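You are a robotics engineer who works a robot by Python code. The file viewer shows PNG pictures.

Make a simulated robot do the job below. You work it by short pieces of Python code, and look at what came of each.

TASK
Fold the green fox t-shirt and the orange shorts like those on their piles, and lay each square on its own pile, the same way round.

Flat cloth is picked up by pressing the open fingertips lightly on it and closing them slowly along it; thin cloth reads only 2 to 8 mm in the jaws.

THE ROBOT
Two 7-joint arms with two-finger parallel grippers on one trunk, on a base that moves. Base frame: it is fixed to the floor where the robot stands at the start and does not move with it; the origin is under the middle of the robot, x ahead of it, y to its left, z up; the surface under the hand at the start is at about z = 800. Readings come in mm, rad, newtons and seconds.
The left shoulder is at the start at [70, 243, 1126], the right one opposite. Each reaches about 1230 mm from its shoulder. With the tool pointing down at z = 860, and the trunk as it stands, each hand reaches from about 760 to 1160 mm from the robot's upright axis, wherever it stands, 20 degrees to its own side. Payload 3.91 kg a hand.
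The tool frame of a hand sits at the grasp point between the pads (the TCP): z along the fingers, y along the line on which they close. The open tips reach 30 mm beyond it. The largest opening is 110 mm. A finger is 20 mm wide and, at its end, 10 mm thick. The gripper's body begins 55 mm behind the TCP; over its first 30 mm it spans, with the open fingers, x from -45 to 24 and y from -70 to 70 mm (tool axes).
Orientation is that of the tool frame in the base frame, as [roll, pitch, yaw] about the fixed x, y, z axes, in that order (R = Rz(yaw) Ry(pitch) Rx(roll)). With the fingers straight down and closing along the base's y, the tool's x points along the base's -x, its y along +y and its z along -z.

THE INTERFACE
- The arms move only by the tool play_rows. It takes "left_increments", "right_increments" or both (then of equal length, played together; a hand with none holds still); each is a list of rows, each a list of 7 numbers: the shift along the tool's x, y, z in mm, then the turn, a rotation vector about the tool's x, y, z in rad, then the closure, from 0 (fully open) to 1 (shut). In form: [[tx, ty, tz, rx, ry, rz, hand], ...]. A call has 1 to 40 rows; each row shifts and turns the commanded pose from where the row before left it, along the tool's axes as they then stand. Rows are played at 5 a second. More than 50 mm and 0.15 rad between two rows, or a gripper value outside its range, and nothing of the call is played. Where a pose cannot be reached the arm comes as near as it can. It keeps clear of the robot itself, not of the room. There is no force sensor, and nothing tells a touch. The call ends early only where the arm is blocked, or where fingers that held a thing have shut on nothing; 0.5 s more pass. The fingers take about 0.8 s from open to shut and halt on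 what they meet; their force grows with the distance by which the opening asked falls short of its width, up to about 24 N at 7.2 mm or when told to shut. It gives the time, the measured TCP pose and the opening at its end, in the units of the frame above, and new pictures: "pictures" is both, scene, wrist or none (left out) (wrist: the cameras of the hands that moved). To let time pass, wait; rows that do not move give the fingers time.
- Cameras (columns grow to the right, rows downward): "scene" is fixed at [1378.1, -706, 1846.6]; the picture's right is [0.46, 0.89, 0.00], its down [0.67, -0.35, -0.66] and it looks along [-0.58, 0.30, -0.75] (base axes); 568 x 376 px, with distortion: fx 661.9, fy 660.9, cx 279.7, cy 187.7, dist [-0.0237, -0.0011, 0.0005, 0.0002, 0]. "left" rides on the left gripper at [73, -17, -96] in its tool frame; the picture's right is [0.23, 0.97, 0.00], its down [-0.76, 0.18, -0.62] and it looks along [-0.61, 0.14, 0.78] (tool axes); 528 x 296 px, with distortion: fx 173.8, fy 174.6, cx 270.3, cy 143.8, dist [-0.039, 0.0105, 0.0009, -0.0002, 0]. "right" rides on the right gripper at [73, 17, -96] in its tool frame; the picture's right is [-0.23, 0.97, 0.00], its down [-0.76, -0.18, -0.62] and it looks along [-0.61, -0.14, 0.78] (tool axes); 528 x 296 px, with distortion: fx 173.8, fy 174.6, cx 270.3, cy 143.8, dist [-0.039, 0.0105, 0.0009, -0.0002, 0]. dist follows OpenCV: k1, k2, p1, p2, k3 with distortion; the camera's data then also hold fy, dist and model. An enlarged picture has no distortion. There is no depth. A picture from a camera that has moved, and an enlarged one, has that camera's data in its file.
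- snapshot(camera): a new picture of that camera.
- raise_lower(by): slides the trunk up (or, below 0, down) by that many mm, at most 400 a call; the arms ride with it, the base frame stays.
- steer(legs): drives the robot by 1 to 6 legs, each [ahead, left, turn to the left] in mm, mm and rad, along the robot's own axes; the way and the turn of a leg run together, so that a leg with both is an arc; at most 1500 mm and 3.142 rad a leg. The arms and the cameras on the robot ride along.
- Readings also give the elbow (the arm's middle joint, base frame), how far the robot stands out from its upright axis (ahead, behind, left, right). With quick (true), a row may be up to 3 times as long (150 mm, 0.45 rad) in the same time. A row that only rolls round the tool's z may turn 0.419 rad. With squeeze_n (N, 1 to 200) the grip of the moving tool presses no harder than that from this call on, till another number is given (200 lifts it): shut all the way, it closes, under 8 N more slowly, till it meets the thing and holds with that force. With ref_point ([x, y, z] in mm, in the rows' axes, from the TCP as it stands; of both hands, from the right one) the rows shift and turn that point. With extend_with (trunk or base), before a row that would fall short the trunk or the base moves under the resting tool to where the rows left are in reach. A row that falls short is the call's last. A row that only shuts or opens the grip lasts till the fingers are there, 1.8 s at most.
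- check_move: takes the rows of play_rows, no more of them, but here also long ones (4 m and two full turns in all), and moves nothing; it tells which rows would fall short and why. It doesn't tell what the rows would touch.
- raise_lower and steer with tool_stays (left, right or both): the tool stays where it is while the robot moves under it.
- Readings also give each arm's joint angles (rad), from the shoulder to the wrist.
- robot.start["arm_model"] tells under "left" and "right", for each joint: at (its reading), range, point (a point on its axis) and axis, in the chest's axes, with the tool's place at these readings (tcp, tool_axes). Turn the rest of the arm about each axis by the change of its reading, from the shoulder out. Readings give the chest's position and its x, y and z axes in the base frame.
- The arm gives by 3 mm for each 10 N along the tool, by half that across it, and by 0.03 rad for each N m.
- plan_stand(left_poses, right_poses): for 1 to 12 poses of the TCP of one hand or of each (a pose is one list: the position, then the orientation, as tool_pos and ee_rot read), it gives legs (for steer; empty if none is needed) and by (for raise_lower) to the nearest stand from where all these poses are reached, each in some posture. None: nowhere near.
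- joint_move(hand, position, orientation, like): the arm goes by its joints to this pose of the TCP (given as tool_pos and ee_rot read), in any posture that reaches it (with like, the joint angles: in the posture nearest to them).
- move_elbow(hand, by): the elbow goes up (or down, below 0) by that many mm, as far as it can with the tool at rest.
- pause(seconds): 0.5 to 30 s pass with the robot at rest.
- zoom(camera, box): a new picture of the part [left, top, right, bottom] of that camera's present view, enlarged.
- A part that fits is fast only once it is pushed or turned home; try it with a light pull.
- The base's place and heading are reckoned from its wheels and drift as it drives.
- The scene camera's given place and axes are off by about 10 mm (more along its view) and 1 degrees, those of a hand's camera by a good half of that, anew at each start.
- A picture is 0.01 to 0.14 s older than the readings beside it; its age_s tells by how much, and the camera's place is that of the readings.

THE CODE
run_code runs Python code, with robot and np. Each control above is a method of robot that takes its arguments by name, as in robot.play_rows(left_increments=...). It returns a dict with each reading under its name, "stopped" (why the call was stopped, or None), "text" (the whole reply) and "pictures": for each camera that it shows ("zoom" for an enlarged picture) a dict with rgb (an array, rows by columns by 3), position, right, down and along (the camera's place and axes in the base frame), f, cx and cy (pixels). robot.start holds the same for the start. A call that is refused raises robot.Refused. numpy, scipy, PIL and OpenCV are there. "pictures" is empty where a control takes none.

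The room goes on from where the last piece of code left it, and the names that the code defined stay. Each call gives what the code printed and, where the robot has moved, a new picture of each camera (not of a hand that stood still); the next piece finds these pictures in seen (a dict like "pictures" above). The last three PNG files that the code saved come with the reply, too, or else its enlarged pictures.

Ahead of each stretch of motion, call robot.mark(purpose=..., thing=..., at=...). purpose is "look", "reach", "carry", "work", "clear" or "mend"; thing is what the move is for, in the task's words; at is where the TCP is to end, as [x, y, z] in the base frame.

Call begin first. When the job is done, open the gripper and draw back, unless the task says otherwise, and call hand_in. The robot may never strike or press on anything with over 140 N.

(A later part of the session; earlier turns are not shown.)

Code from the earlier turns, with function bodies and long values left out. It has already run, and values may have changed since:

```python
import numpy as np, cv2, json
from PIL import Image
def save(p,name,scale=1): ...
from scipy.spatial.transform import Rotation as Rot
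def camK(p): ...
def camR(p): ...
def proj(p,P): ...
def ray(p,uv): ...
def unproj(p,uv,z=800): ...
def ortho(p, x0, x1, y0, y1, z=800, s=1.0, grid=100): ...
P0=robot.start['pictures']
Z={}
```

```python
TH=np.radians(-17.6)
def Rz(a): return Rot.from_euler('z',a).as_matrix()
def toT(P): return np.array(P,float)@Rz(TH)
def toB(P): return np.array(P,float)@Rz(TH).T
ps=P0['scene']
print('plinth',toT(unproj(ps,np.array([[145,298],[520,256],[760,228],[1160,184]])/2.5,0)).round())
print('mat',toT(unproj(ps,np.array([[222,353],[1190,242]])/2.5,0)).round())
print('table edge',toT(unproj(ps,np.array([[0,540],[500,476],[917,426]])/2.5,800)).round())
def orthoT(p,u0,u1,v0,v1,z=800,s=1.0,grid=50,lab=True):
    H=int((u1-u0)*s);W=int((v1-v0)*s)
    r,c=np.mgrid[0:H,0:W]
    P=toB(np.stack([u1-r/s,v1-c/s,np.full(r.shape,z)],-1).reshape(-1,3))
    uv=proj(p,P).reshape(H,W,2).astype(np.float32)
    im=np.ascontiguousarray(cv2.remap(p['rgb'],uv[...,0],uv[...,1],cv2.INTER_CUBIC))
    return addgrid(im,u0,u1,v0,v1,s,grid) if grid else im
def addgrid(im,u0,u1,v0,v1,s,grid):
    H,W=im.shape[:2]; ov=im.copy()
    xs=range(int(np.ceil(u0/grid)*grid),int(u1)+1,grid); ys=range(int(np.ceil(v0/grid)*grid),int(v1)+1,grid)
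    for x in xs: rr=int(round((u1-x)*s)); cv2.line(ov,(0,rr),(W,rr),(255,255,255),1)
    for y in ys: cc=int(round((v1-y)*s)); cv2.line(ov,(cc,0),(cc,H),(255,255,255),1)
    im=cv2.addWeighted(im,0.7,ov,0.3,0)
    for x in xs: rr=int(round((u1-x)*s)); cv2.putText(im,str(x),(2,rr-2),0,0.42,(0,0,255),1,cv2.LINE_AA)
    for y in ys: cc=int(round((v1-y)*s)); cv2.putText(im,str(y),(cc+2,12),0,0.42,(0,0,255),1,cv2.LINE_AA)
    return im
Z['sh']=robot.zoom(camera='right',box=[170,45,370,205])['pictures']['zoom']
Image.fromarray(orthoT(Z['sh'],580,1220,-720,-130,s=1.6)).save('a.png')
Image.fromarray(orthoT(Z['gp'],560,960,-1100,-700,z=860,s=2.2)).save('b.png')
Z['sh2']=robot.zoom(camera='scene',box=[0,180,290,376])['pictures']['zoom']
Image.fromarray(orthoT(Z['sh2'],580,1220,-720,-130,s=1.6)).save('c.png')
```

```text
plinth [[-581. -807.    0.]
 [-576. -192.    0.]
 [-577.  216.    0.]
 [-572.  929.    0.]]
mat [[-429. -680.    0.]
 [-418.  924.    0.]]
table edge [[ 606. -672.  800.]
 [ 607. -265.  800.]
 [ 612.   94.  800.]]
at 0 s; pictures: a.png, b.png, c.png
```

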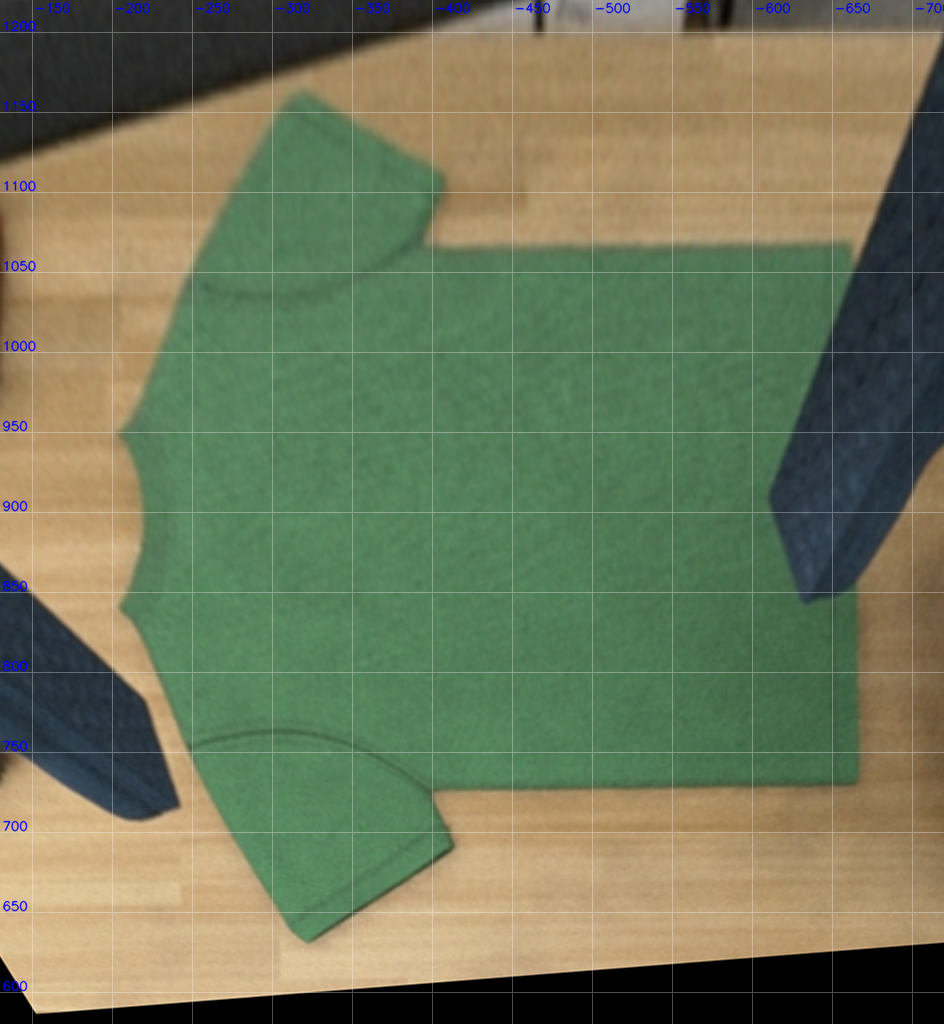

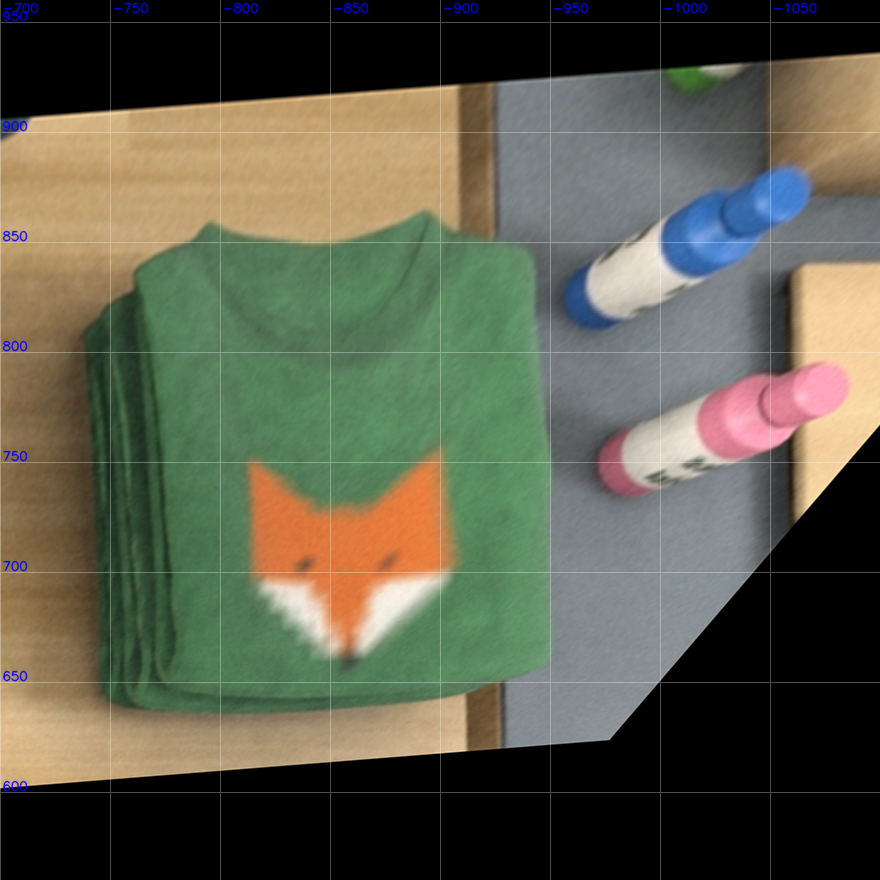

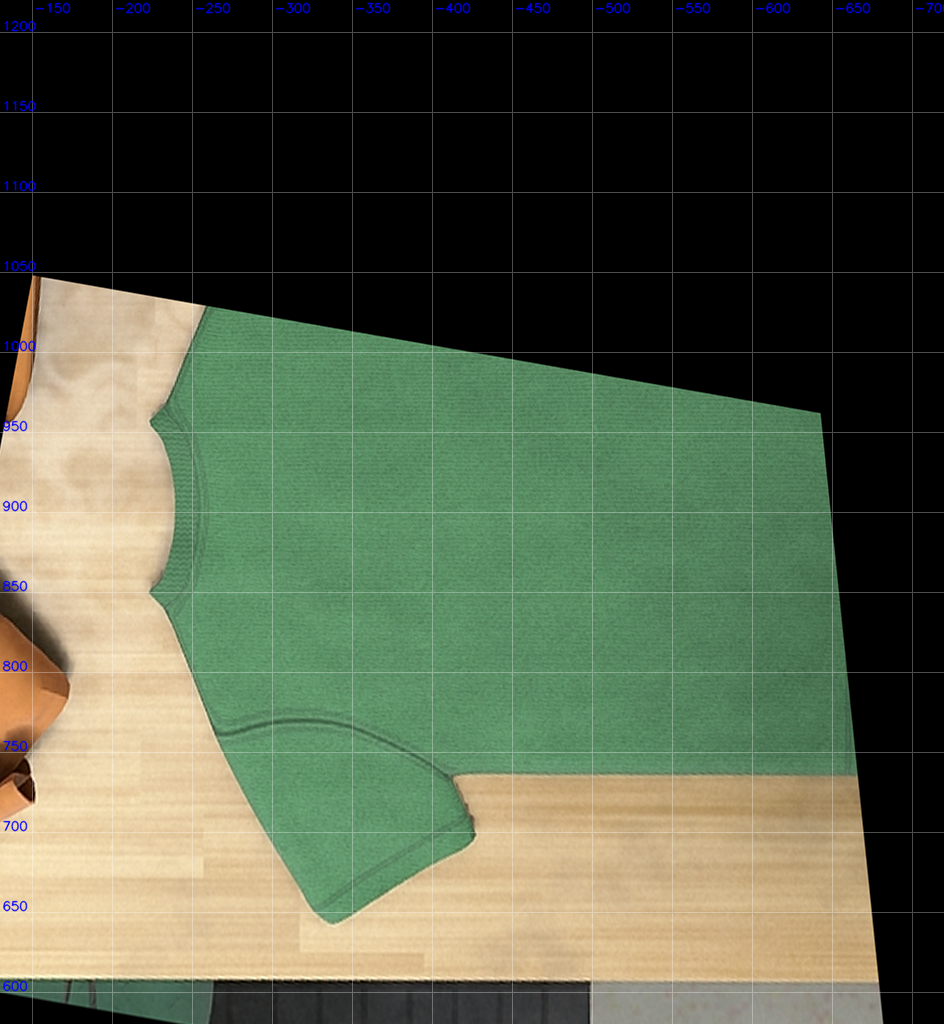

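```python
AM=robot.start['arm_model']
ST={'r':robot.start}
def upd(r):
    ST['r']=r; return r
def fk_chest(h,q):
    m=AM[h]; R=np.eye(3); t=np.zeros(3); pts=[];axs=[]
    for i in range(7):
        a=np.array(m['axis'][i]);a=a/np.linalg.norm(a);p=np.array(m['point'][i])
        pts.append(R@p+t);axs.append(R@a)
        Ri=Rot.from_rotvec(a*(q[i]-m['at'][i])).as_matrix()
        t=t+R@(p-Ri@p); R=R@Ri
    return R@np.array(m['tcp'])+t, R@np.array(m['tool_axes']).T, np.array(pts), np.array(axs)
def chest(r=None):
    r=r or ST['r']; return np.array(r['chest position']), np.array(r['chest axes']).T
def pose(h,r=None):
    r=r or ST['r']; return np.array(r[h+'_tool_pos'],float), Rot.from_euler('xyz',r[h+'_ee_rot']).as_matrix()
for h in ['left','right']:
    c,Rc=chest(); p,R,pts,axs=fk_chest(h,robot.start[h+'_joint angles'])
    print(h,(Rc@p+c).round(1),pose(h)[0], (pts@Rc.T+c).round())
def rows_between(p0,R0,p1,R1,g,n=None,step=45,astep=0.14):
    rv=Rot.from_matrix(R0.T@R1).as_rotvec()
    if n is None: n=max(1,int(np.ceil(max(np.linalg.norm(p1-p0)/step,np.linalg.norm(rv)/astep))))
    rows=[];R=R0.copy()
    for i in range(n):
        rows.append(list(R.T@((p1-p0)/n))+list(rv/n)+[g]); R=R@Rot.from_rotvec(rv/n).as_matrix()
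    return rows
RD=np.diag([-1.,1,-1])
for h,sg in [('left',1),('right',-1)]:
    p0,R0=pose(h)
    for x in [450,550,650,750,1000,1150]:
        r=robot.check_move(**{h+'_increments':rows_between(p0,R0,np.array([x,sg*180,830.]),RD,0)})
        print(h,x,r['text'][:400])
```

```text
left [ 830.8   -7.2 1087.6] [ 839.   -11.4 1079.6] [[  70.  156. 1126.]
 [  70.  243. 1126.]
 [ 218.  306. 1150.]
 [ 576.  420. 1208.]
 [ 679.  295. 1234.]
 [ 829.   -6. 1278.]
 [ 830.   -7. 1223.]]
right [ 439.4 -629.2 1145.3] [ 448.  -633.5 1138.5] [[  70. -156. 1126.]
 [  70. -242. 1126.]
 [  45. -402. 1115.]
 [  19. -782. 1107.]
 [ 161. -756. 1185.]
 [ 437. -629. 1335.]
 [ 438. -629. 1280.]]
left 450 every row is in reach
left 550 every row is in reach
left 650 every row is in reach
left 750 every row is in reach
left 1000 every row is in reach
left 1150 left hand would fall short: row 9, 10 (row 9: the arm is stretched; short by 15.0 mm and 0.0 rad; no clear posture reaches the last pose from here; it does with the base 200.0 mm ahead and 0.0 to the left; with extend_with the robot looks for a place from which the rows are in reach)
right 450 right hand would fall short: row 9, 10, 11, 12, 13 (row 9: joint 4 at its end (1 is at the shoulder); short by 41.0 mm and 0.0 rad; another posture of the arm reaches the last pose; with extend_with the robot looks for a place from which the rows are in reach)
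right 550 every row is in reach
right 650 every row is in reach
right 750 every row is in reach
right 1000 right hand would fall short: row 15, 16, 17, 18 (row 15: joint 1, 2 at its end (1 is at the shoulder); short by 23.0 mm and 0.0 rad; another posture of the arm reaches the last pose; with extend_with the robot looks for a place from which the rows are in reach)
right 1150 right hand would fall short: row 14, 15, 16, 17, 18, 19, 20 (row 14: joint 1, 2 at its end (1 is at the shoulder); short by 5.0 mm and 0.0 rad; no clear posture reaches the last pose from here; it does with the base 200.0 mm ahead and 0.0 to the left; with extend_with the robot looks for a place from which the rows are in reach)
at 0 s; pictures: scene
```

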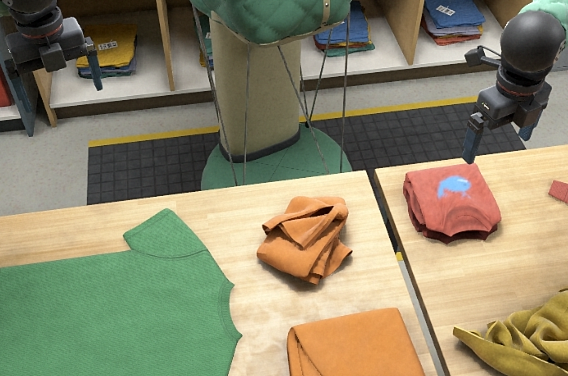

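```python
from scipy.optimize import least_squares
LIM=np.array(AM['left']['range'])
QN={'left':np.array([1.2,0.7,-1.0,1.8,1.3,-1.5,0.5]),'right':np.array([1.2,0.7,1.0,1.8,-1.3,-1.5,-0.5])}
def ik_chest(h,p,R,q0,wn=0.03):
    mid=LIM.mean(1);half=(LIM[:,1]-LIM[:,0])/2
    def f(q):
        pp,RR,_,_=fk_chest(h,q)
        return np.r_[(pp-p)/20,Rot.from_matrix(RR.T@R).as_rotvec()*10,wn*((q-mid)/half)**3*3,0.01*(q-q0)]
    s=least_squares(f,np.clip(q0,LIM[:,0]+1e-3,LIM[:,1]-1e-3),bounds=(LIM[:,0],LIM[:,1]))
    pp,RR,pts,_=fk_chest(h,s.x)
    return s.x,np.linalg.norm(pp-p),np.linalg.norm(Rot.from_matrix(RR.T@R).as_rotvec()),pts
def Rtool(camdir,lean=0,leandir=0):
    # table frame; camdir: heading (deg) of the tool's x (camera side); body leans by lean deg toward heading leandir
    a=np.radians(camdir); x=np.array([np.cos(a),np.sin(a),0]); z=np.array([0,0,-1.]); R=np.stack([x,np.cross(z,x),z],1)
    b=np.radians(leandir); ax=np.array([-np.sin(b),np.cos(b),0])
    return Rot.from_rotvec(ax*np.radians(lean)).as_matrix()@R
# mirror test
ql=np.array(robot.start['left_joint angles'])
for sg in [[1,1,-1,1,-1,1,-1],[1,1,-1,1,1,-1,-1],[1,1,-1,1,-1,-1,-1],[1,1,1,1,1,1,1]]:
    print(sg,fk_chest('right',ql*sg)[0].round(),fk_chest('right',ql*sg)[1].round(2).tolist())
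keys={'left':[((645,-335,830),(90,0,0)),((808,-335,980),(90,10,0)),((975,-335,845),(90,35,0)),((1155,-335,830),(90,0,0)),((825,-335,845),(90,35,180)),
 ((965,-680,830),(0,0,0)),((965,-460,1000),(0,0,0)),((965,-230,850),(0,35,90)),((965,-230,830),(0,0,0)),((965,-300,1130),(0,0,0)),((640,-800,1110),(90,0,0)),((865,-800,890),(90,35,0))],
 'right':[((735,-660,830),(-90,0,0)),((808,-660,900),(-90,10,0)),((880,-660,845),(-90,35,0)),((1065,-660,830),(-90,0,0)),((920,-660,845),(-90,35,180)),
 ((835,-680,830),(-180,0,0)),((835,-460,1000),(-180,0,0)),((835,-230,850),(-180,35,90)),((835,-230,830),(-180,0,0)),((835,-300,1130),(-180,0,0)),((640,-940,1110),(-90,0,0)),((865,-940,890),(-90,35,0))]}
np.set_printoptions(linewidth=200,suppress=True,precision=2)
for base in [(150,-470,1126),(150,-470,1226)]:
  print(base)
  for h in keys:
    q=ql.copy() if h=='left' else ql*[1,1,-1,1,-1,1,-1]
    for p,o in keys[h]:
        q,e,ea,pts=ik_chest(h,np.array(p)-base,Rtool(*o),q)
        print(h,p,o,q,round(e,1),round(ea,3),(pts[3]+base).round())
```

```text
[1, 1, -1, 1, -1, 1, -1] [ 421. -948.  -94.] [[-0.7, 0.71, 0.06], [0.71, 0.7, 0.1], [0.03, 0.11, -0.99]]
[1, 1, -1, 1, 1, -1, -1] [ 468. -964.  -87.] [[0.68, -0.67, 0.3], [-0.7, -0.71, 0.02], [0.2, -0.22, -0.95]]
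[1, 1, -1, 1, -1, -1, -1] [ 415. -942.  283.] [[-0.99, 0.13, 0.02], [-0.13, -0.98, 0.13], [0.04, 0.13, 0.99]]
[1, 1, 1, 1, 1, 1, 1] [822.  12. -32.] [[-1.0, 0.0, 0.02], [0.0, 1.0, -0.0], [-0.02, -0.0, -1.0]]
(150, -470, 1126)
left (645, -335, 830) (90, 0, 0) [ 1.5   0.85 -1.76  2.37  1.37 -1.44 -0.03] 0.0 0.0 [ 596.  158. 1092.]
left (808, -335, 980) (90, 10, 0) [ 1.78  0.74 -1.76  1.96  1.87 -1.54 -0.38] 0.0 0.0 [ 627.  115. 1210.]
left (975, -335, 845) (90, 35, 0) [ 1.57  0.45 -1.84  1.24  2.09 -1.77 -0.8 ] 0.0 0.0 [ 714.  -20. 1120.]
left (1155, -335, 830) (90, 0, 0) [ 1.46  0.34 -1.6   0.96  1.53 -1.47 -0.95] 0.0 0.0 [ 730.  -75. 1073.]
left (825, -335, 845) (90, 35, 180) [ 1.35  0.83 -1.6   2.22  0.73 -1.42 -0.11] 0.0 0.0 [ 596.  149. 1039.]
left (965, -680, 830) (0, 0, 0) [ 1.49  0.05 -1.67  1.25  1.53 -1.45 -1.94] 0.0 0.0 [ 752. -231. 1081.]
left (965, -460, 1000) (0, 0, 0) [ 1.75  0.43 -1.72  1.56  1.74 -1.51 -2.03] 0.0 0.0 [ 710.  -30. 1214.]
left (965, -230, 850) (0, 35, 90) [ 1.08  0.86 -1.1   1.62  1.74 -1.3  -2.51] 0.0 0.0 [555. 163. 963.]
left (965, -230, 830) (0, 0, 0) [ 1.49  0.77 -1.66  1.65  1.5  -1.44 -2.26] 0.0 0.0 [ 623.  128. 1090.]
left (965, -300, 1130) (0, 0, 0) [ 1.93  0.65 -1.73  1.59  1.86 -1.63 -2.22] 0.0 0.0 [ 637.   76. 1280.]
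left (640, -800, 1110) (90, 0, 0) [ 1.98 -0.08 -1.6   1.71  1.97 -1.46  0.19] 0.0 0.0 [ 703. -305. 1340.]
left (865, -800, 890) (90, 35, 0) [ 1.49 -0.19 -1.63  0.95  2.09 -1.75 -0.4 ] 0.0 0.0 [ 734. -363. 1085.]
right (735, -660, 830) (-90, 0, 0) [ 2.14 -0.4   2.57  2.13 -1.71 -1.12 -2.96] 93.9 0.413 [ 652. -514. 1377.]
right (808, -660, 900) (-90, 10, 0) [ 2.19 -0.4   2.57  1.86 -2.11 -1.26 -2.48] 82.4 0.362 [ 640. -514. 1397.]
right (880, -660, 845) (-90, 35, 0) [ 1.95 -0.4   2.57  1.44 -2.43 -1.56 -2.05] 42.7 0.183 [ 692. -515. 1289.]
right (1065, -660, 830) (-90, 0, 0) [ 1.94 -0.4   2.57  1.28 -2.24 -1.03 -2.05] 14.3 0.068 [ 693. -515. 1284.]
right (920, -660, 845) (-90, 35, 180) [ 2.09 -0.4   2.57  1.84 -1.36 -0.98 -3.  ] 82.3 0.417 [ 664. -514. 1356.]
right (835, -680, 830) (-180, 0, 0) [ 2.09 -0.4   2.57  1.86 -1.89 -1.08 -1.08] 69.8 0.32 [ 663. -514. 1357.]
right (835, -460, 1000) (-180, 0, 0) [ 2.16 -0.4   2.57  1.49 -2.05 -1.7  -0.64] 207.2 0.726 [ 646. -514. 1388.]
right (835, -230, 850) (-180, 35, 90) [ 1.39 -0.4   2.57  0.03 -2.42 -2.01  0.63] 231.1 0.826 [ 704. -516. 1009.]
right (835, -230, 830) (-180, 0, 0) [ 1.37 -0.4   2.57  0.03 -2.16 -1.99  0.44] 197.2 0.784 [ 701. -516.  998.]
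right (835, -300, 1130) (-180, 0, 0) [ 1.79 -0.4   2.57  0.03 -2.13 -2.01  0.5 ] 251.1 0.417 [ 711. -515. 1211.]
right (640, -940, 1110) (-90, 0, 0) [ 2.7  -0.29  2.35  2.25 -2.47 -0.89 -2.73] 0.0 0.0 [ 458. -577. 1593.]
right (865, -940, 890) (-90, 35, 0) [ 1.88 -0.3   2.21  1.53 -2.46 -1.44 -2.44] 0.0 0.0 [ 717. -575. 1272.]
(150, -470, 1226)
left (645, -335, 830) (90, 0, 0) [ 1.27  0.84 -1.74  2.3   1.16 -1.43 -0.06] 0.0 0.0 [ 582.  154. 1106.]
left (808, -335, 980) (90, 10, 0) [ 1.61  0.74 -1.75  1.96  1.71 -1.49 -0.37] 0.0 0.0 [ 635.  115. 1240.]
left (975, -335, 845) (90, 35, 0) [ 1.44  0.42 -1.81  1.17  1.98 -1.72 -0.84] 0.0 0.0 [ 714.  -34. 1153.]
left (1155, -335, 830) (90, 0, 0) [ 1.33  0.31 -1.53  0.88  1.42 -1.41 -0.99] 0.0 0.0 [ 724.  -95. 1107.]
left (825, -335, 845) (90, 35, 180) [ 1.08  0.81 -1.5   2.14  0.54 -1.4  -0.17] 0.0 0.0 [ 567.  141. 1041.]
left (965, -680, 830) (0, 0, 0) [ 1.34  0.04 -1.65  1.18  1.4  -1.41 -1.97] 0.0 0.0 [ 739. -241. 1105.]
left (965, -460, 1000) (0, 0, 0) [ 1.61  0.43 -1.71  1.56  1.62 -1.46 -2.02] 0.0 0.0 [ 717.  -29. 1245.]
left (965, -230, 850) (0, 35, 90) [ 0.95  0.82 -1.08  1.56  1.67 -1.24 -2.59] 0.0 0.0 [ 543.  149. 1013.]
left (965, -230, 830) (0, 0, 0) [ 1.33  0.75 -1.63  1.59  1.39 -1.37 -2.28] 0.0 0.0 [ 621.  118. 1127.]
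left (965, -300, 1130) (0, 0, 0) [ 1.79  0.67 -1.72  1.64  1.75 -1.56 -2.19] 0.0 0.0 [ 646.   86. 1321.]
left (640, -800, 1110) (90, 0, 0) [ 1.83 -0.1  -1.66  1.75  1.82 -1.42  0.25] 0.0 0.0 [ 728. -312. 1366.]
left (865, -800, 890) (90, 35, 0) [ 1.36 -0.21 -1.64  0.88  1.98 -1.71 -0.46] 0.0 0.0 [ 721. -374. 1120.]
right (735, -660, 830) (-90, 0, 0) [ 1.94 -0.4   2.57  2.04 -1.59 -1.09 -3.  ] 90.7 0.406 [ 693. -515. 1386.]
right (808, -660, 900) (-90, 10, 0) [ 2.02 -0.4   2.57  1.81 -2.01 -1.19 -2.52] 78.9 0.354 [ 679. -514. 1423.]
right (880, -660, 845) (-90, 35, 0) [ 1.81 -0.4   2.57  1.39 -2.4  -1.45 -2.04] 34.0 0.152 [ 709. -515. 1321.]
right (1065, -660, 830) (-90, 0, 0) [ 1.81 -0.4   2.57  1.24 -2.2  -0.91 -2.05] 7.6 0.036 [ 709. -515. 1323.]
right (920, -660, 845) (-90, 35, 180) [ 1.93 -0.4   2.57  1.75 -1.28 -0.92 -3.  ] 77.6 0.423 [ 695. -515. 1378.]
right (835, -680, 830) (-180, 0, 0) [ 1.93 -0.4   2.57  1.8  -1.78 -1.01 -1.13] 64.9 0.303 [ 695. -515. 1378.]
right (835, -460, 1000) (-180, 0, 0) [ 2.01 -0.4   2.57  1.46 -1.99 -1.63 -0.69] 201.5 0.747 [ 682. -515. 1416.]
right (835, -230, 850) (-180, 35, 90) [ 1.27 -0.4   2.57  0.03 -2.5  -2.01  0.66] 200.6 0.852 [ 686. -516. 1049.]
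right (835, -230, 830) (-180, 0, 0) [ 1.25 -0.4   2.57  0.03 -2.22 -1.85  0.39] 175.8 0.757 [ 682. -516. 1040.]
right (835, -300, 1130) (-180, 0, 0) [ 1.64 -0.4   2.57  0.03 -2.18 -2.01  0.47] 247.1 0.52 [ 718. -515. 1237.]
right (640, -940, 1110) (-90, 0, 0) [ 2.61 -0.16  2.46  2.3  -2.38 -0.65 -2.79] 0.0 0.0 [ 504. -645. 1680.]
right (865, -940, 890) (-90, 35, 0) [ 1.74 -0.29  2.2   1.48 -2.36 -1.38 -2.43] 0.0 0.0 [ 734. -581. 1298.]
at 0 s; pictures: none, as the robot has not moved
```

```python
for base in [(150,-470,1126),(150,-470,1200)]:
  print(base)
  for h in ['right']:
    q=ql.copy()
    for p,o in keys[h]:
        q,e,ea,pts=ik_chest(h,np.array(p)-base,Rtool(*o),q)
        print(h,p,o,q,round(e,1),round(ea,3),(pts[3]+base).round())
Z['a']=robot.zoom(camera='scene',box=[250,190,360,250])['pictures']['zoom']; save(Z['a'],'a.png',2)
Z['b']=robot.zoom(camera='scene',box=[265,232,360,295])['pictures']['zoom']; save(Z['b'],'b.png',2)
Z['c']=robot.zoom(camera='right',box=[95,40,170,145])['pictures']['zoom']; save(Z['c'],'c.png',2.5)
```

```text
(150, -470, 1126)
right (735, -660, 830) (-90, 0, 0) [ 1.47  0.94 -1.69  2.21  1.41 -1.44 -0.29] 0.0 0.0 [  558. -1123.  1091.]
right (808, -660, 900) (-90, 10, 0) [ 1.64  0.85 -1.75  1.98  1.73 -1.52 -0.46] 0.0 0.0 [  595. -1091.  1152.]
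right (880, -660, 845) (-90, 35, 0) [ 1.59  0.66 -1.85  1.57  2.06 -1.7  -0.71] 0.0 0.0 [  659. -1014.  1131.]
right (1065, -660, 830) (-90, 0, 0) [ 1.48  0.58 -1.64  1.34  1.53 -1.44 -0.81] 0.0 0.0 [ 682. -975. 1088.]
right (920, -660, 845) (-90, 35, 180) [ 1.27  0.87 -1.47  2.02  0.78 -1.3  -0.34] 0.0 0.0 [  572. -1099.  1024.]
right (835, -680, 830) (-180, 0, 0) [ 1.47  0.89 -1.66  1.98  1.45 -1.44  1.1 ] 0.0 0.0 [  579. -1105.  1090.]
right (835, -460, 1000) (-180, 0, 0) [ 1.8   0.5  -1.73  1.88  1.76 -1.46  1.35] 0.0 0.0 [ 690. -937. 1238.]
right (835, -230, 850) (-180, 35, 90) [ 1.71 -0.18 -1.99  1.33  1.75 -1.78  1.44] 0.0 0.0 [ 734. -576. 1188.]
right (835, -230, 830) (-180, 0, 0) [ 1.52  0.08 -1.72  1.56  1.53 -1.41  1.48] 0.0 0.0 [ 753. -717. 1101.]
right (835, -300, 1130) (-180, 0, 0) [ 1.95  0.21 -1.68  1.63  1.95 -1.53  1.39] 0.0 0.0 [ 710. -785. 1327.]
right (640, -940, 1110) (-90, 0, 0) [ 1.72  1.52 -1.34  2.25  1.83 -1.86 -0.8 ] 0.0 0.0 [  274. -1246.  1149.]
right (865, -940, 890) (-90, 35, 0) [ 1.73  0.99 -1.97  1.53  1.97 -1.85 -1.06] 0.0 0.0 [  533. -1143.  1169.]
(150, -470, 1200)
right (735, -660, 830) (-90, 0, 0) [ 1.31  0.92 -1.67  2.16  1.28 -1.41 -0.3 ] 0.0 0.0 [  554. -1118.  1111.]
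right (808, -660, 900) (-90, 10, 0) [ 1.5   0.84 -1.72  1.96  1.62 -1.48 -0.46] 0.0 0.0 [  597. -1088.  1175.]
right (880, -660, 845) (-90, 35, 0) [ 1.48  0.65 -1.83  1.52  1.98 -1.66 -0.73] 0.0 0.0 [  662. -1006.  1156.]
right (1065, -660, 830) (-90, 0, 0) [ 1.37  0.56 -1.6   1.3   1.45 -1.4  -0.83] 0.0 0.0 [ 679. -966. 1111.]
right (920, -660, 845) (-90, 35, 180) [ 1.1   0.85 -1.4   1.98  0.66 -1.27 -0.36] 0.0 0.0 [  559. -1091.  1038.]
right (835, -680, 830) (-180, 0, 0) [ 1.32  0.87 -1.62  1.94  1.34 -1.41  1.09] 0.0 0.0 [  576. -1099.  1111.]
right (835, -460, 1000) (-180, 0, 0) [ 1.69  0.5  -1.74  1.89  1.64 -1.43  1.37] 0.0 0.0 [ 700. -937. 1257.]
right (835, -230, 850) (-180, 35, 90) [ 1.58 -0.19 -1.99  1.28  1.64 -1.78  1.44] 0.0 0.0 [ 737. -574. 1195.]
right (835, -230, 830) (-180, 0, 0) [ 1.4   0.08 -1.72  1.52  1.42 -1.4   1.46] 0.0 0.0 [ 746. -714. 1110.]
right (835, -300, 1130) (-180, 0, 0) [ 1.86  0.22 -1.7   1.67  1.85 -1.48  1.42] 0.0 0.0 [ 726. -787. 1354.]
right (640, -940, 1110) (-90, 0, 0) [ 1.39  1.56 -1.17  2.29  1.72 -1.74 -0.82] 0.0 0.0 [  256. -1248.  1211.]
right (865, -940, 890) (-90, 35, 0) [ 1.59  0.98 -1.91  1.5   1.9  -1.79 -1.08] 0.0 0.0 [  541. -1138.  1200.]
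at 0 s; pictures: a.png, b.png, c.png
```

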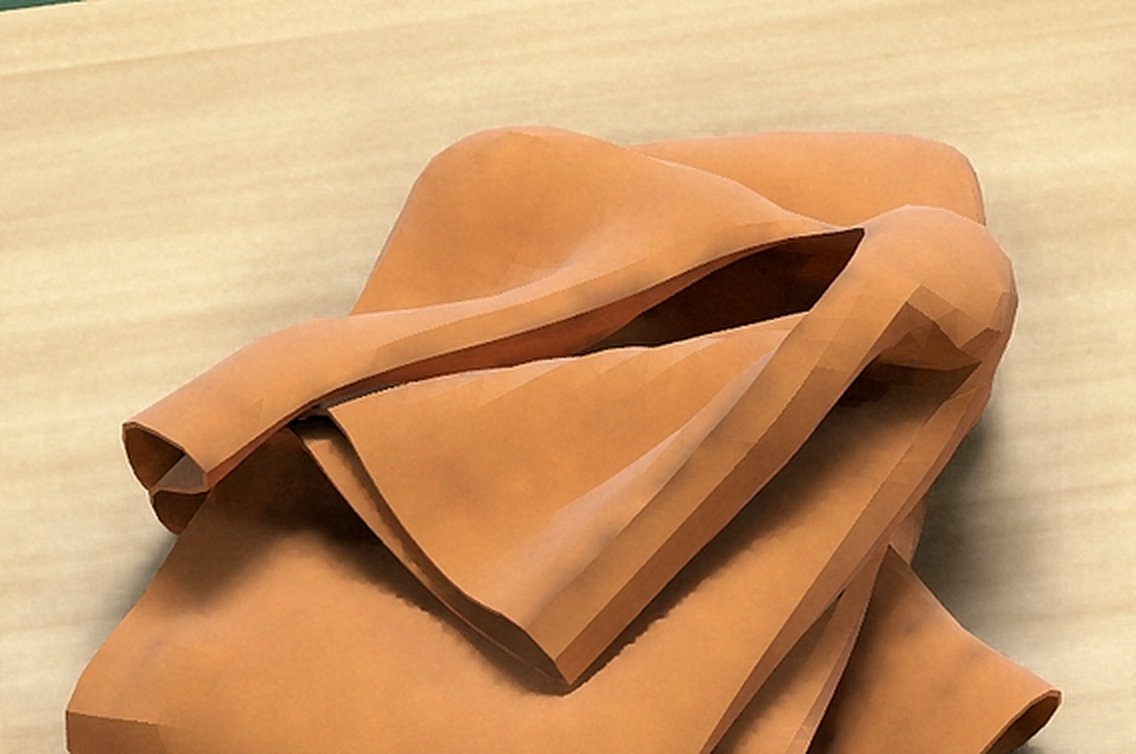

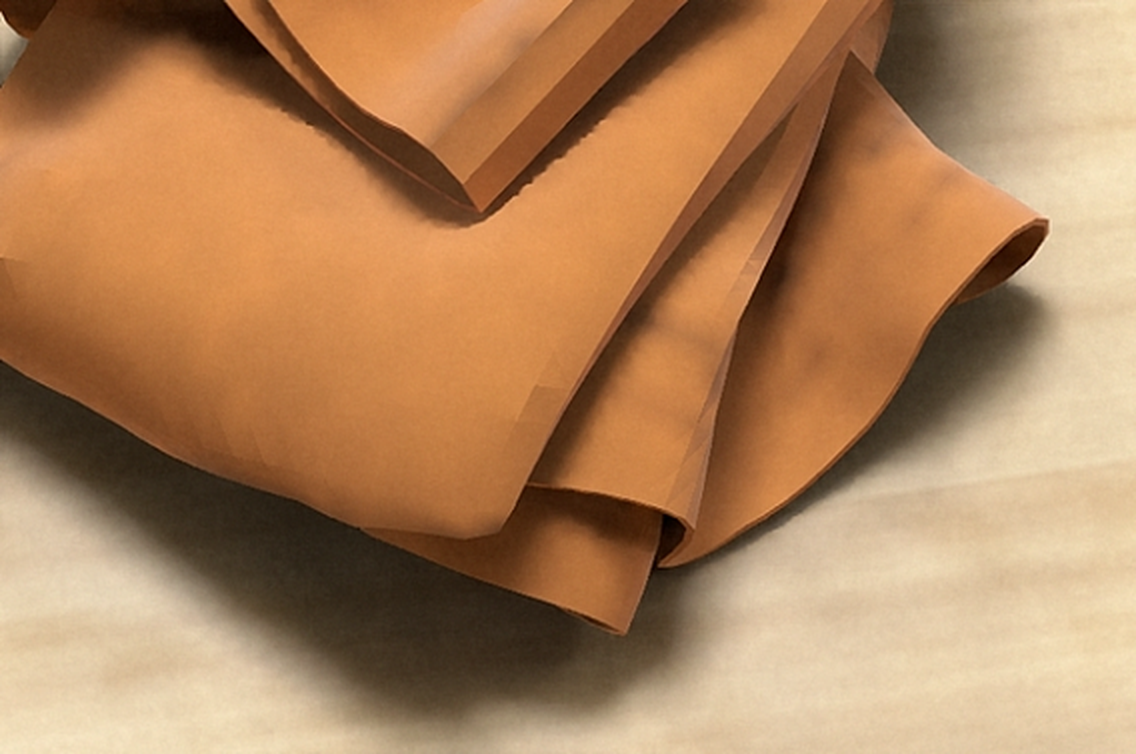

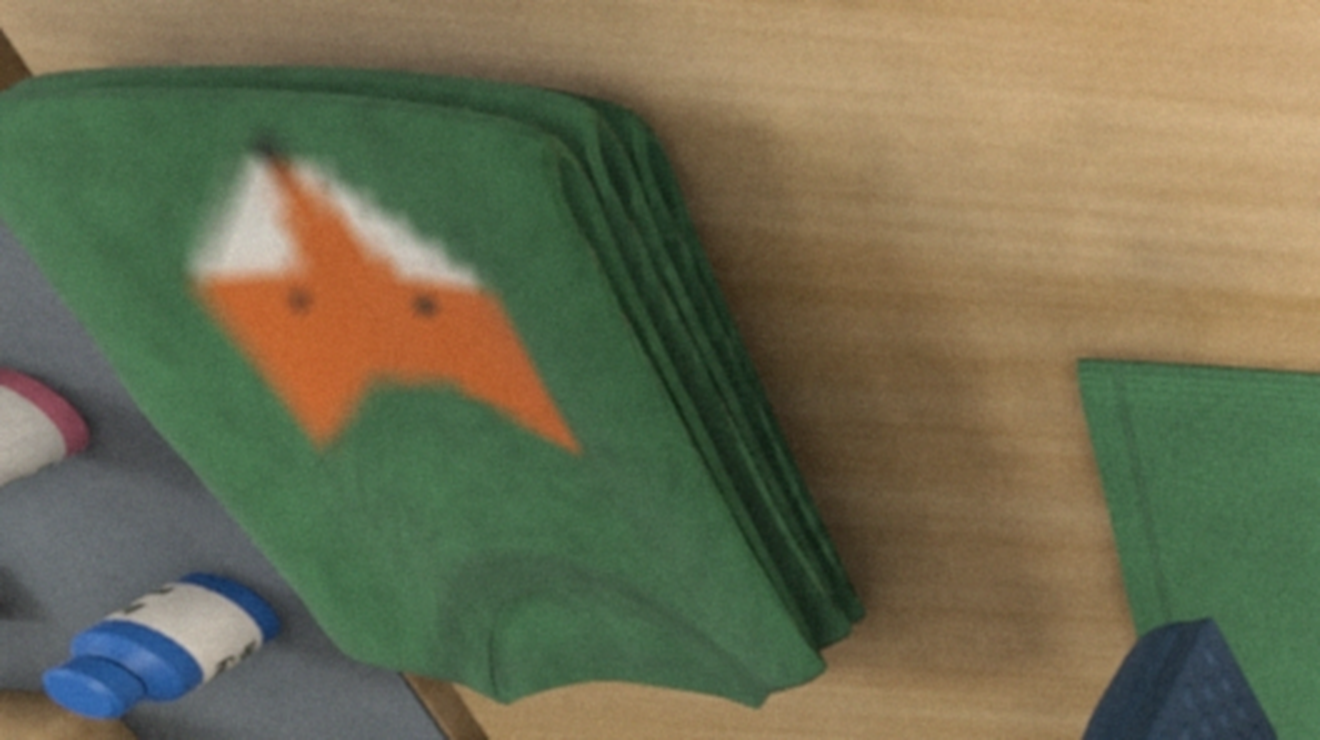

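```python
base=np.array([150,-470,1126.])
q,e,ea,pts=ik_chest('right',np.array([735,-660,1090])-base,Rtool(-90),ql.copy()); print(q,e)
tgt=np.array([585,-190,1090.])
robot.mark(purpose='reach',thing='green fox t-shirt',at=list(tgt))
r=upd(robot.joint_move(hand='right',position=list(tgt),orientation=list(Rot.from_matrix(Rtool(-90)).as_euler('xyz')),like=list(q)))
print(r['text'])
d=toB([150,-470,0])[:2]-np.array(r['robot x, y, heading'][:2]); th=TH-r['robot x, y, heading'][2]
leg=(Rz(-th/2)[:2,:2]@d)/np.sinc(th/2/np.pi)
robot.mark(purpose='reach',thing='green fox t-shirt',at=list(toB([735,-660,1090])))
r=upd(robot.steer(legs=[[float(leg[0]),float(leg[1]),float(th)]]))
print(r['text'])
```

```text
[ 1.97  0.93 -1.71  2.18  1.87 -1.58 -0.34] 0.003977678158260307
time: 12.5
left_tool_pos: [839.0, -11.3, 1079.5]
left_ee_rot: [3.14, -0.002, -3.14]
left_gripper_width: 109.9
left_joint angles: [1.731, 0.4, -1.515, 1.501, 1.703, -1.695, 1.115]
left_elbow: [576.0, 419.0, 1210.0]
right_tool_pos: [585.3, -189.8, 1089.9]
right_ee_rot: [3.14, 0.005, -1.573]
right_gripper_width: 109.9
right_joint angles: [1.932, 0.937, -1.63, 2.22, 1.874, -1.621, -0.283]
right_elbow: [399.0, -656.0, 1248.0]
trunk travel left (down, up): [-571.0, 369.0]
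robot x, y, heading: [-2.6, -2.5, -0.001]
stands out: [900.0, 270.0, 500.0, 740.0]
chest position: [11.3, -2.1, 1125.0]
chest axes: [[0.9999, 0.0002, -0.0101], [-0.0002, 1.0, 0.0019], [0.0101, -0.0019, 0.9999]]
time: 16.3
left_tool_pos: [806.4, -740.5, 1079.3]
left_ee_rot: [3.138, -0.002, 2.845]
left_gripper_width: 109.9
left_joint angles: [1.731, 0.398, -1.515, 1.501, 1.703, -1.695, 1.115]
left_elbow: [681.0, -252.0, 1210.0]
right_tool_pos: [511.6, -836.9, 1089.6]
right_ee_rot: [3.14, 0.005, -1.871]
right_gripper_width: 109.9
right_joint angles: [1.932, 0.937, -1.63, 2.22, 1.874, -1.621, -0.284]
right_elbow: [196.0, -1227.0, 1247.0]
trunk travel left (down, up): [-571.0, 369.0]
robot x, y, heading: [7.4, -480.7, -0.301]
stands out: [900.0, 270.0, 500.0, 740.0]
chest position: [18.1, -488.5, 1125.0]
chest axes: [[0.956, -0.2933, -0.0102], [0.2934, 0.956, 0.0024], [0.009, -0.0053, 0.9999]]
at 16 s; pictures: scene, right, left
```

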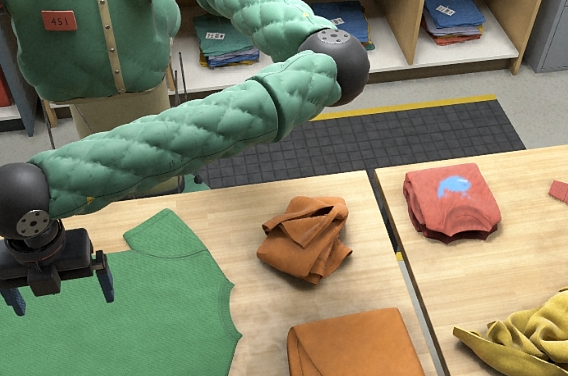

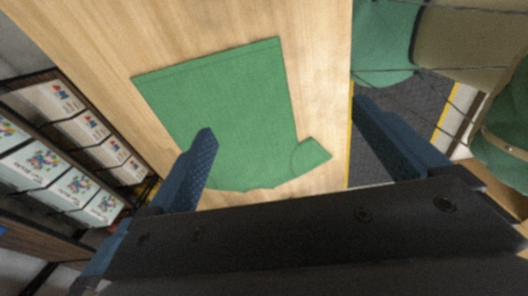

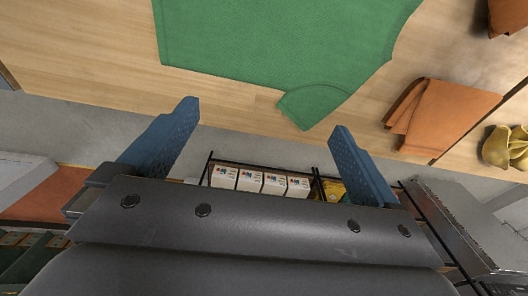

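```python
P1=dict(seen); r1=ST['r']
Z['op6']=robot.zoom(camera='left',box=[370,60,520,170])['pictures']['zoom']; save(Z['op6'],'a.png',2)
Image.fromarray(orthoT(P1['left'],580,1220,-1000,150,s=1.3)).save('b.png')
Image.fromarray(orthoT(P1['right'],580,1220,-1000,150,s=1.3)).save('c.png')
```

```text
at 16 s; pictures: a.png, b.png, c.png
```

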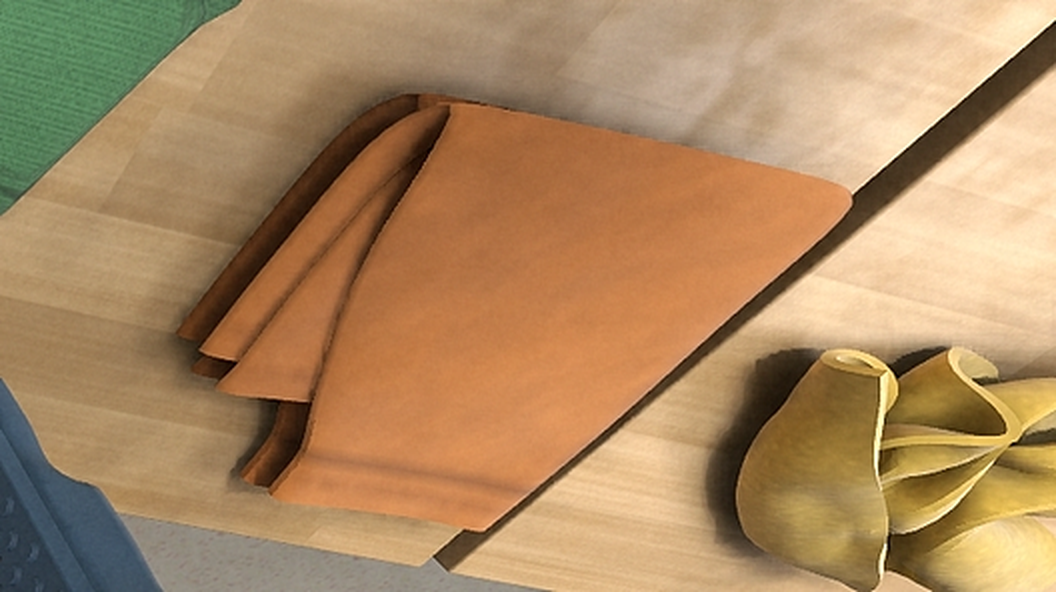

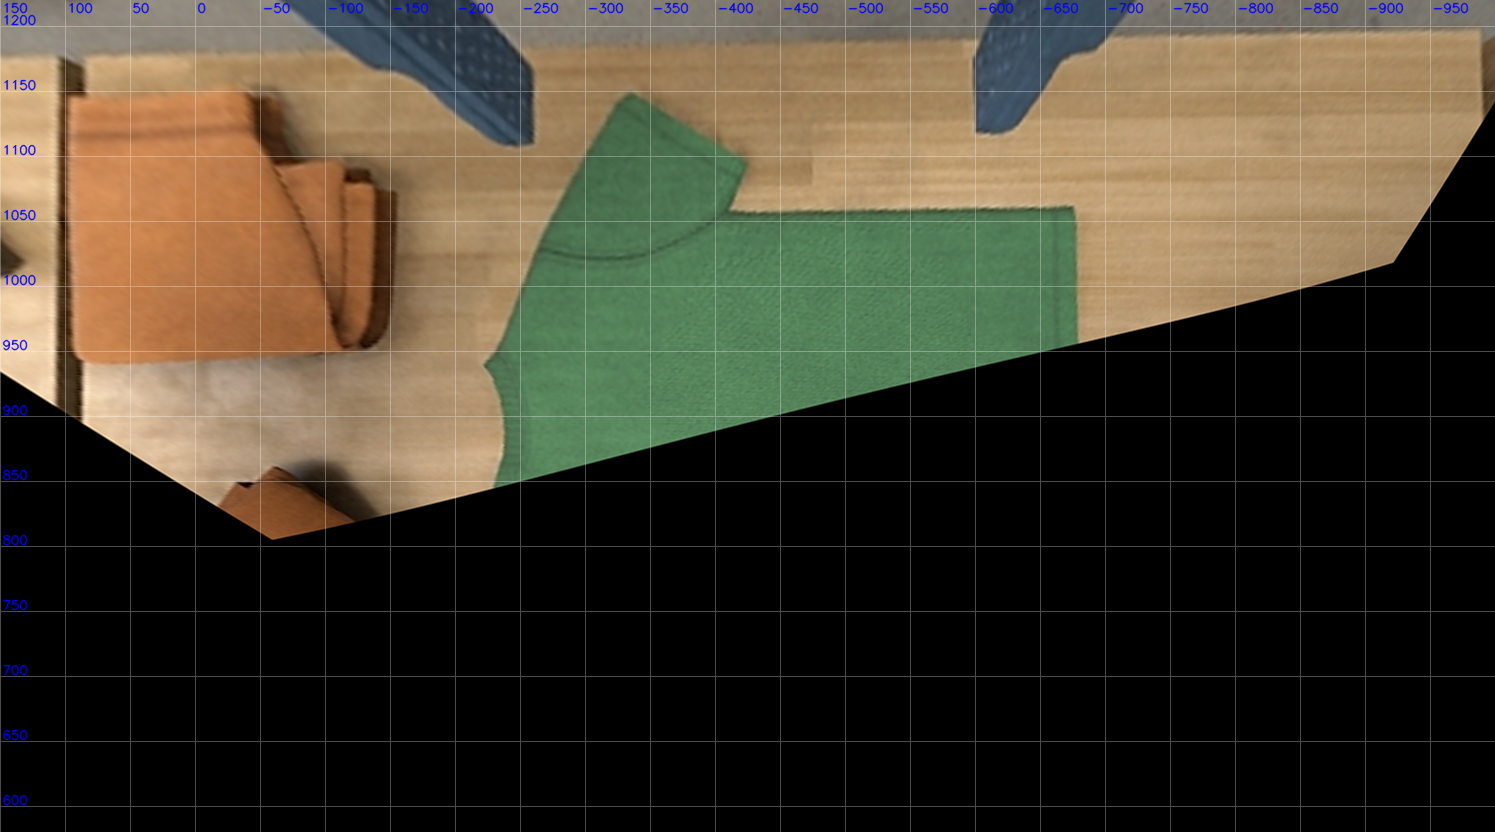

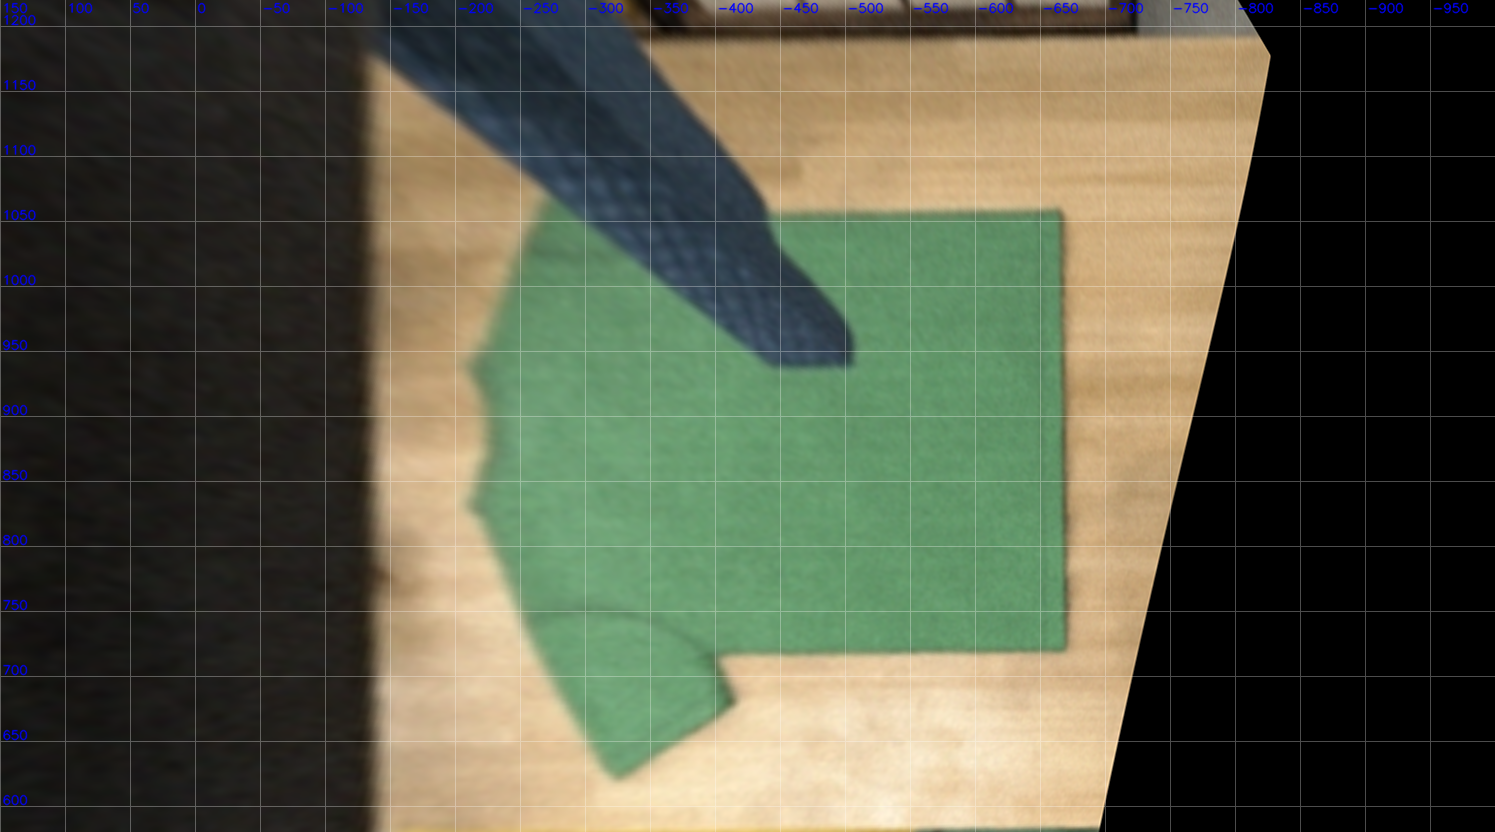

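```python
from scipy.spatial.transform import Slerp
RT=Rz(TH)
def poseT(h,r=None):
    p,R=pose(h,r); return toT(p), RT.T@R
CMD={h:[*poseT(h),110.] for h in ['left','right']}
LOG=[]
def logpics(r,tag):
    for k,p in r['pictures'].items():
        LOG.append(dict(tag=tag,cam=k,p=p,pose=(pose(k,r) if k in('left','right') else None)))
for k in ['left','right']: LOG.append(dict(tag='s1',cam=k,p=P1[k],pose=pose(k,r1)))
def G(w): return float(np.clip(1-w/110.,0,1))
def mkrows(start,seq):
    p,R,w=start; rows=[]
    for (p1,R1,w1) in seq:
        rows.append([float(a) for a in list(R.T@(p1-p))+list(Rot.from_matrix(R.T@R1).as_rotvec())]+[G(w1)]); p,R,w=p1,R1,w1
    return rows
def lerp(a,b,t):
    rv=Rot.from_matrix(a[1].T@b[1]).as_rotvec()
    return [np.array(a[0],float)*(1-t)+np.array(b[0],float)*t, a[1]@Rot.from_rotvec(rv*t).as_matrix(), a[2]*(1-t)+b[2]*t]
def nrows(a,b,step=40,astep=0.13):
    return max(1,int(np.ceil(max(np.linalg.norm(np.array(b[0])-a[0])/step,Rot.from_matrix(a[1].T@b[1]).magnitude()/astep))))
def seg(a,b,n,ease=False):
    ts=np.arange(1,n+1)/n
    if ease: ts=0.5*ts+0.5*(3*ts**2-2*ts**3)
    return [lerp(a,b,t) for t in ts]
def status(r=None):
    r=r or ST['r']
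    for h in ['left','right']:
        p,R=poseT(h,r); print(h,'at',p.round(1),'cmd',np.round(CMD[h][0],1),'rot err',np.degrees(Rot.from_matrix(R@CMD[h][1].T).as_rotvec()).round(2),'w',r[h+'_gripper_width'],'q',np.round(r[h+'_joint angles'],2))
    print('t',r['time'],'stopped',r['stopped'])
def play(L=None,R=None,pics='none',tag='',check=True,**kw):
    S={h:s for h,s in (('left',L),('right',R)) if s is not None}
    n=len(next(iter(S.values())))
    assert all(len(s)==n for s in S.values())
    for i0 in range(0,n,40):
        args={h+'_increments':mkrows(CMD[h],s[i0:i0+40]) for h,s in S.items()}
        if check:
            c=robot.check_move(**args)
            if 'every row is in reach' not in c['text']:
                print('CHECK',c['text']); raise RuntimeError('not in reach')
        r=upd(robot.play_rows(**args,pictures=(pics if i0+40>=n else 'none'),**kw))
        for h,s in S.items(): CMD[h]=list(s[i0:i0+40][-1])
        if r['stopped']:
            print('STOPPED',r['stopped']); status(r)
            for h in S: CMD[h]=[*poseT(h),CMD[h][2]]
            raise RuntimeError('stopped')
    logpics(r,tag); return r
def go(L=None,R=None,step=40,astep=0.13,n=None,ease=True,**kw):
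    T={h:[np.array(t[0],float),t[1],t[2]] for h,t in (('left',L),('right',R)) if t is not None}
    if n is None: n=max(nrows(CMD[h],T[h],step/(1.25 if ease else 1),astep/(1.25 if ease else 1)) for h in T)
    S={h:seg(CMD[h],T[h],n,ease) for h in T}
    return play(S.get('left'),S.get('right'),**kw)
def mark(purpose,thing,atT): robot.mark(purpose=purpose,thing=thing,at=[float(a) for a in toB(atT)])
SH='green fox t-shirt'
mark('reach',SH,[680,-335,1010])
r=go(L=([680,-335,1010],Rtool(90),60),R=([728,-655,960],Rtool(-90),60),step=48,astep=0.148,pics='both',tag='s2')
status()
```

```text
left at [ 678.2 -333.  1011.4] cmd [ 680. -335. 1010.] rot err [ 0.11 -0.09  0.08] w 59.1 q [ 1.63  0.82 -1.44  2.35  1.71 -1.67 -0.04]
right at [ 728.1 -655.   959.7] cmd [ 728. -655.  960.] rot err [-0.17  0.09  0.11] w 59.1 q [ 1.77  0.98 -1.73  2.3   1.65 -1.5  -0.26]
t 20.4 stopped None
at 20 s; pictures: scene, right, left
```

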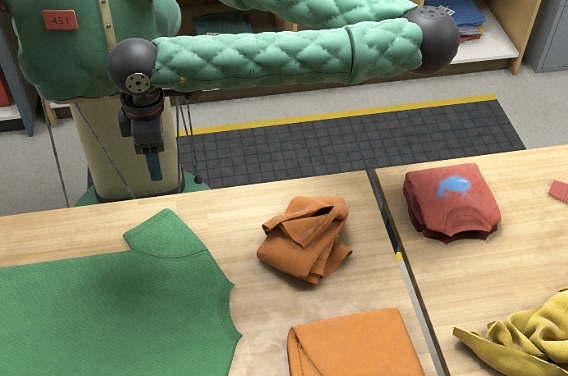

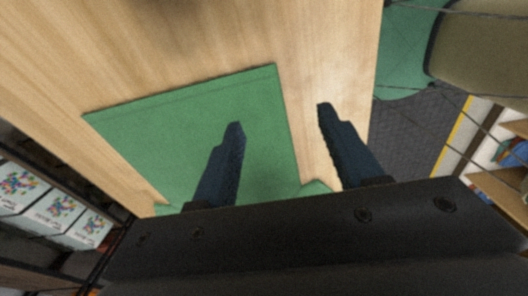

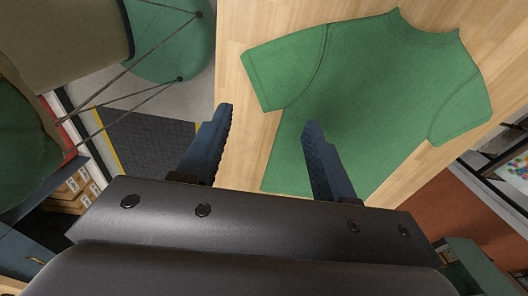

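```python
def sync(hs=('left','right')):
    for h in hs: CMD[h]=[*poseT(h),CMD[h][2]]
def zoom(cam,box,tag=None):
    r=robot.zoom(camera=cam,box=[int(b) for b in box]); p=r['pictures']['zoom']
    if tag: LOG.append(dict(tag=tag,cam=cam,p=p,pose=(pose(cam,ST['r']) if cam!='scene' else None)))
    return p
zoom('left',[230,0,510,200],'s2z'); zoom('right',[70,50,350,210],'s2z')
sync()
mark('reach',SH,[650,-333,885])
r=go(L=([650,-333,885],Rtool(90),46),R=([742,-655,885],Rtool(-90),46),pics='both',tag='s3')
status()
zoom('left',[180,20,400,180],'s3z'); zoom('right',[170,40,390,190],'s3z')
```

```text
left at [ 650.1 -333.3  885. ] cmd [ 650. -333.  885.] rot err [-0.23  0.21  0.08] w 45.1 q [ 1.46  0.84 -1.57  2.42  1.46 -1.57  0.  ]
right at [ 741.7 -655.1  885.4] cmd [ 742. -655.  885.] rot err [0.29 0.02 0.11] w 45.1 q [ 1.68  0.97 -1.8   2.26  1.52 -1.42 -0.27]
t 21.9 stopped None
at 22 s; pictures: scene, right, left, 036_zoom.png, 039_zoom.png, 040_zoom.png
```

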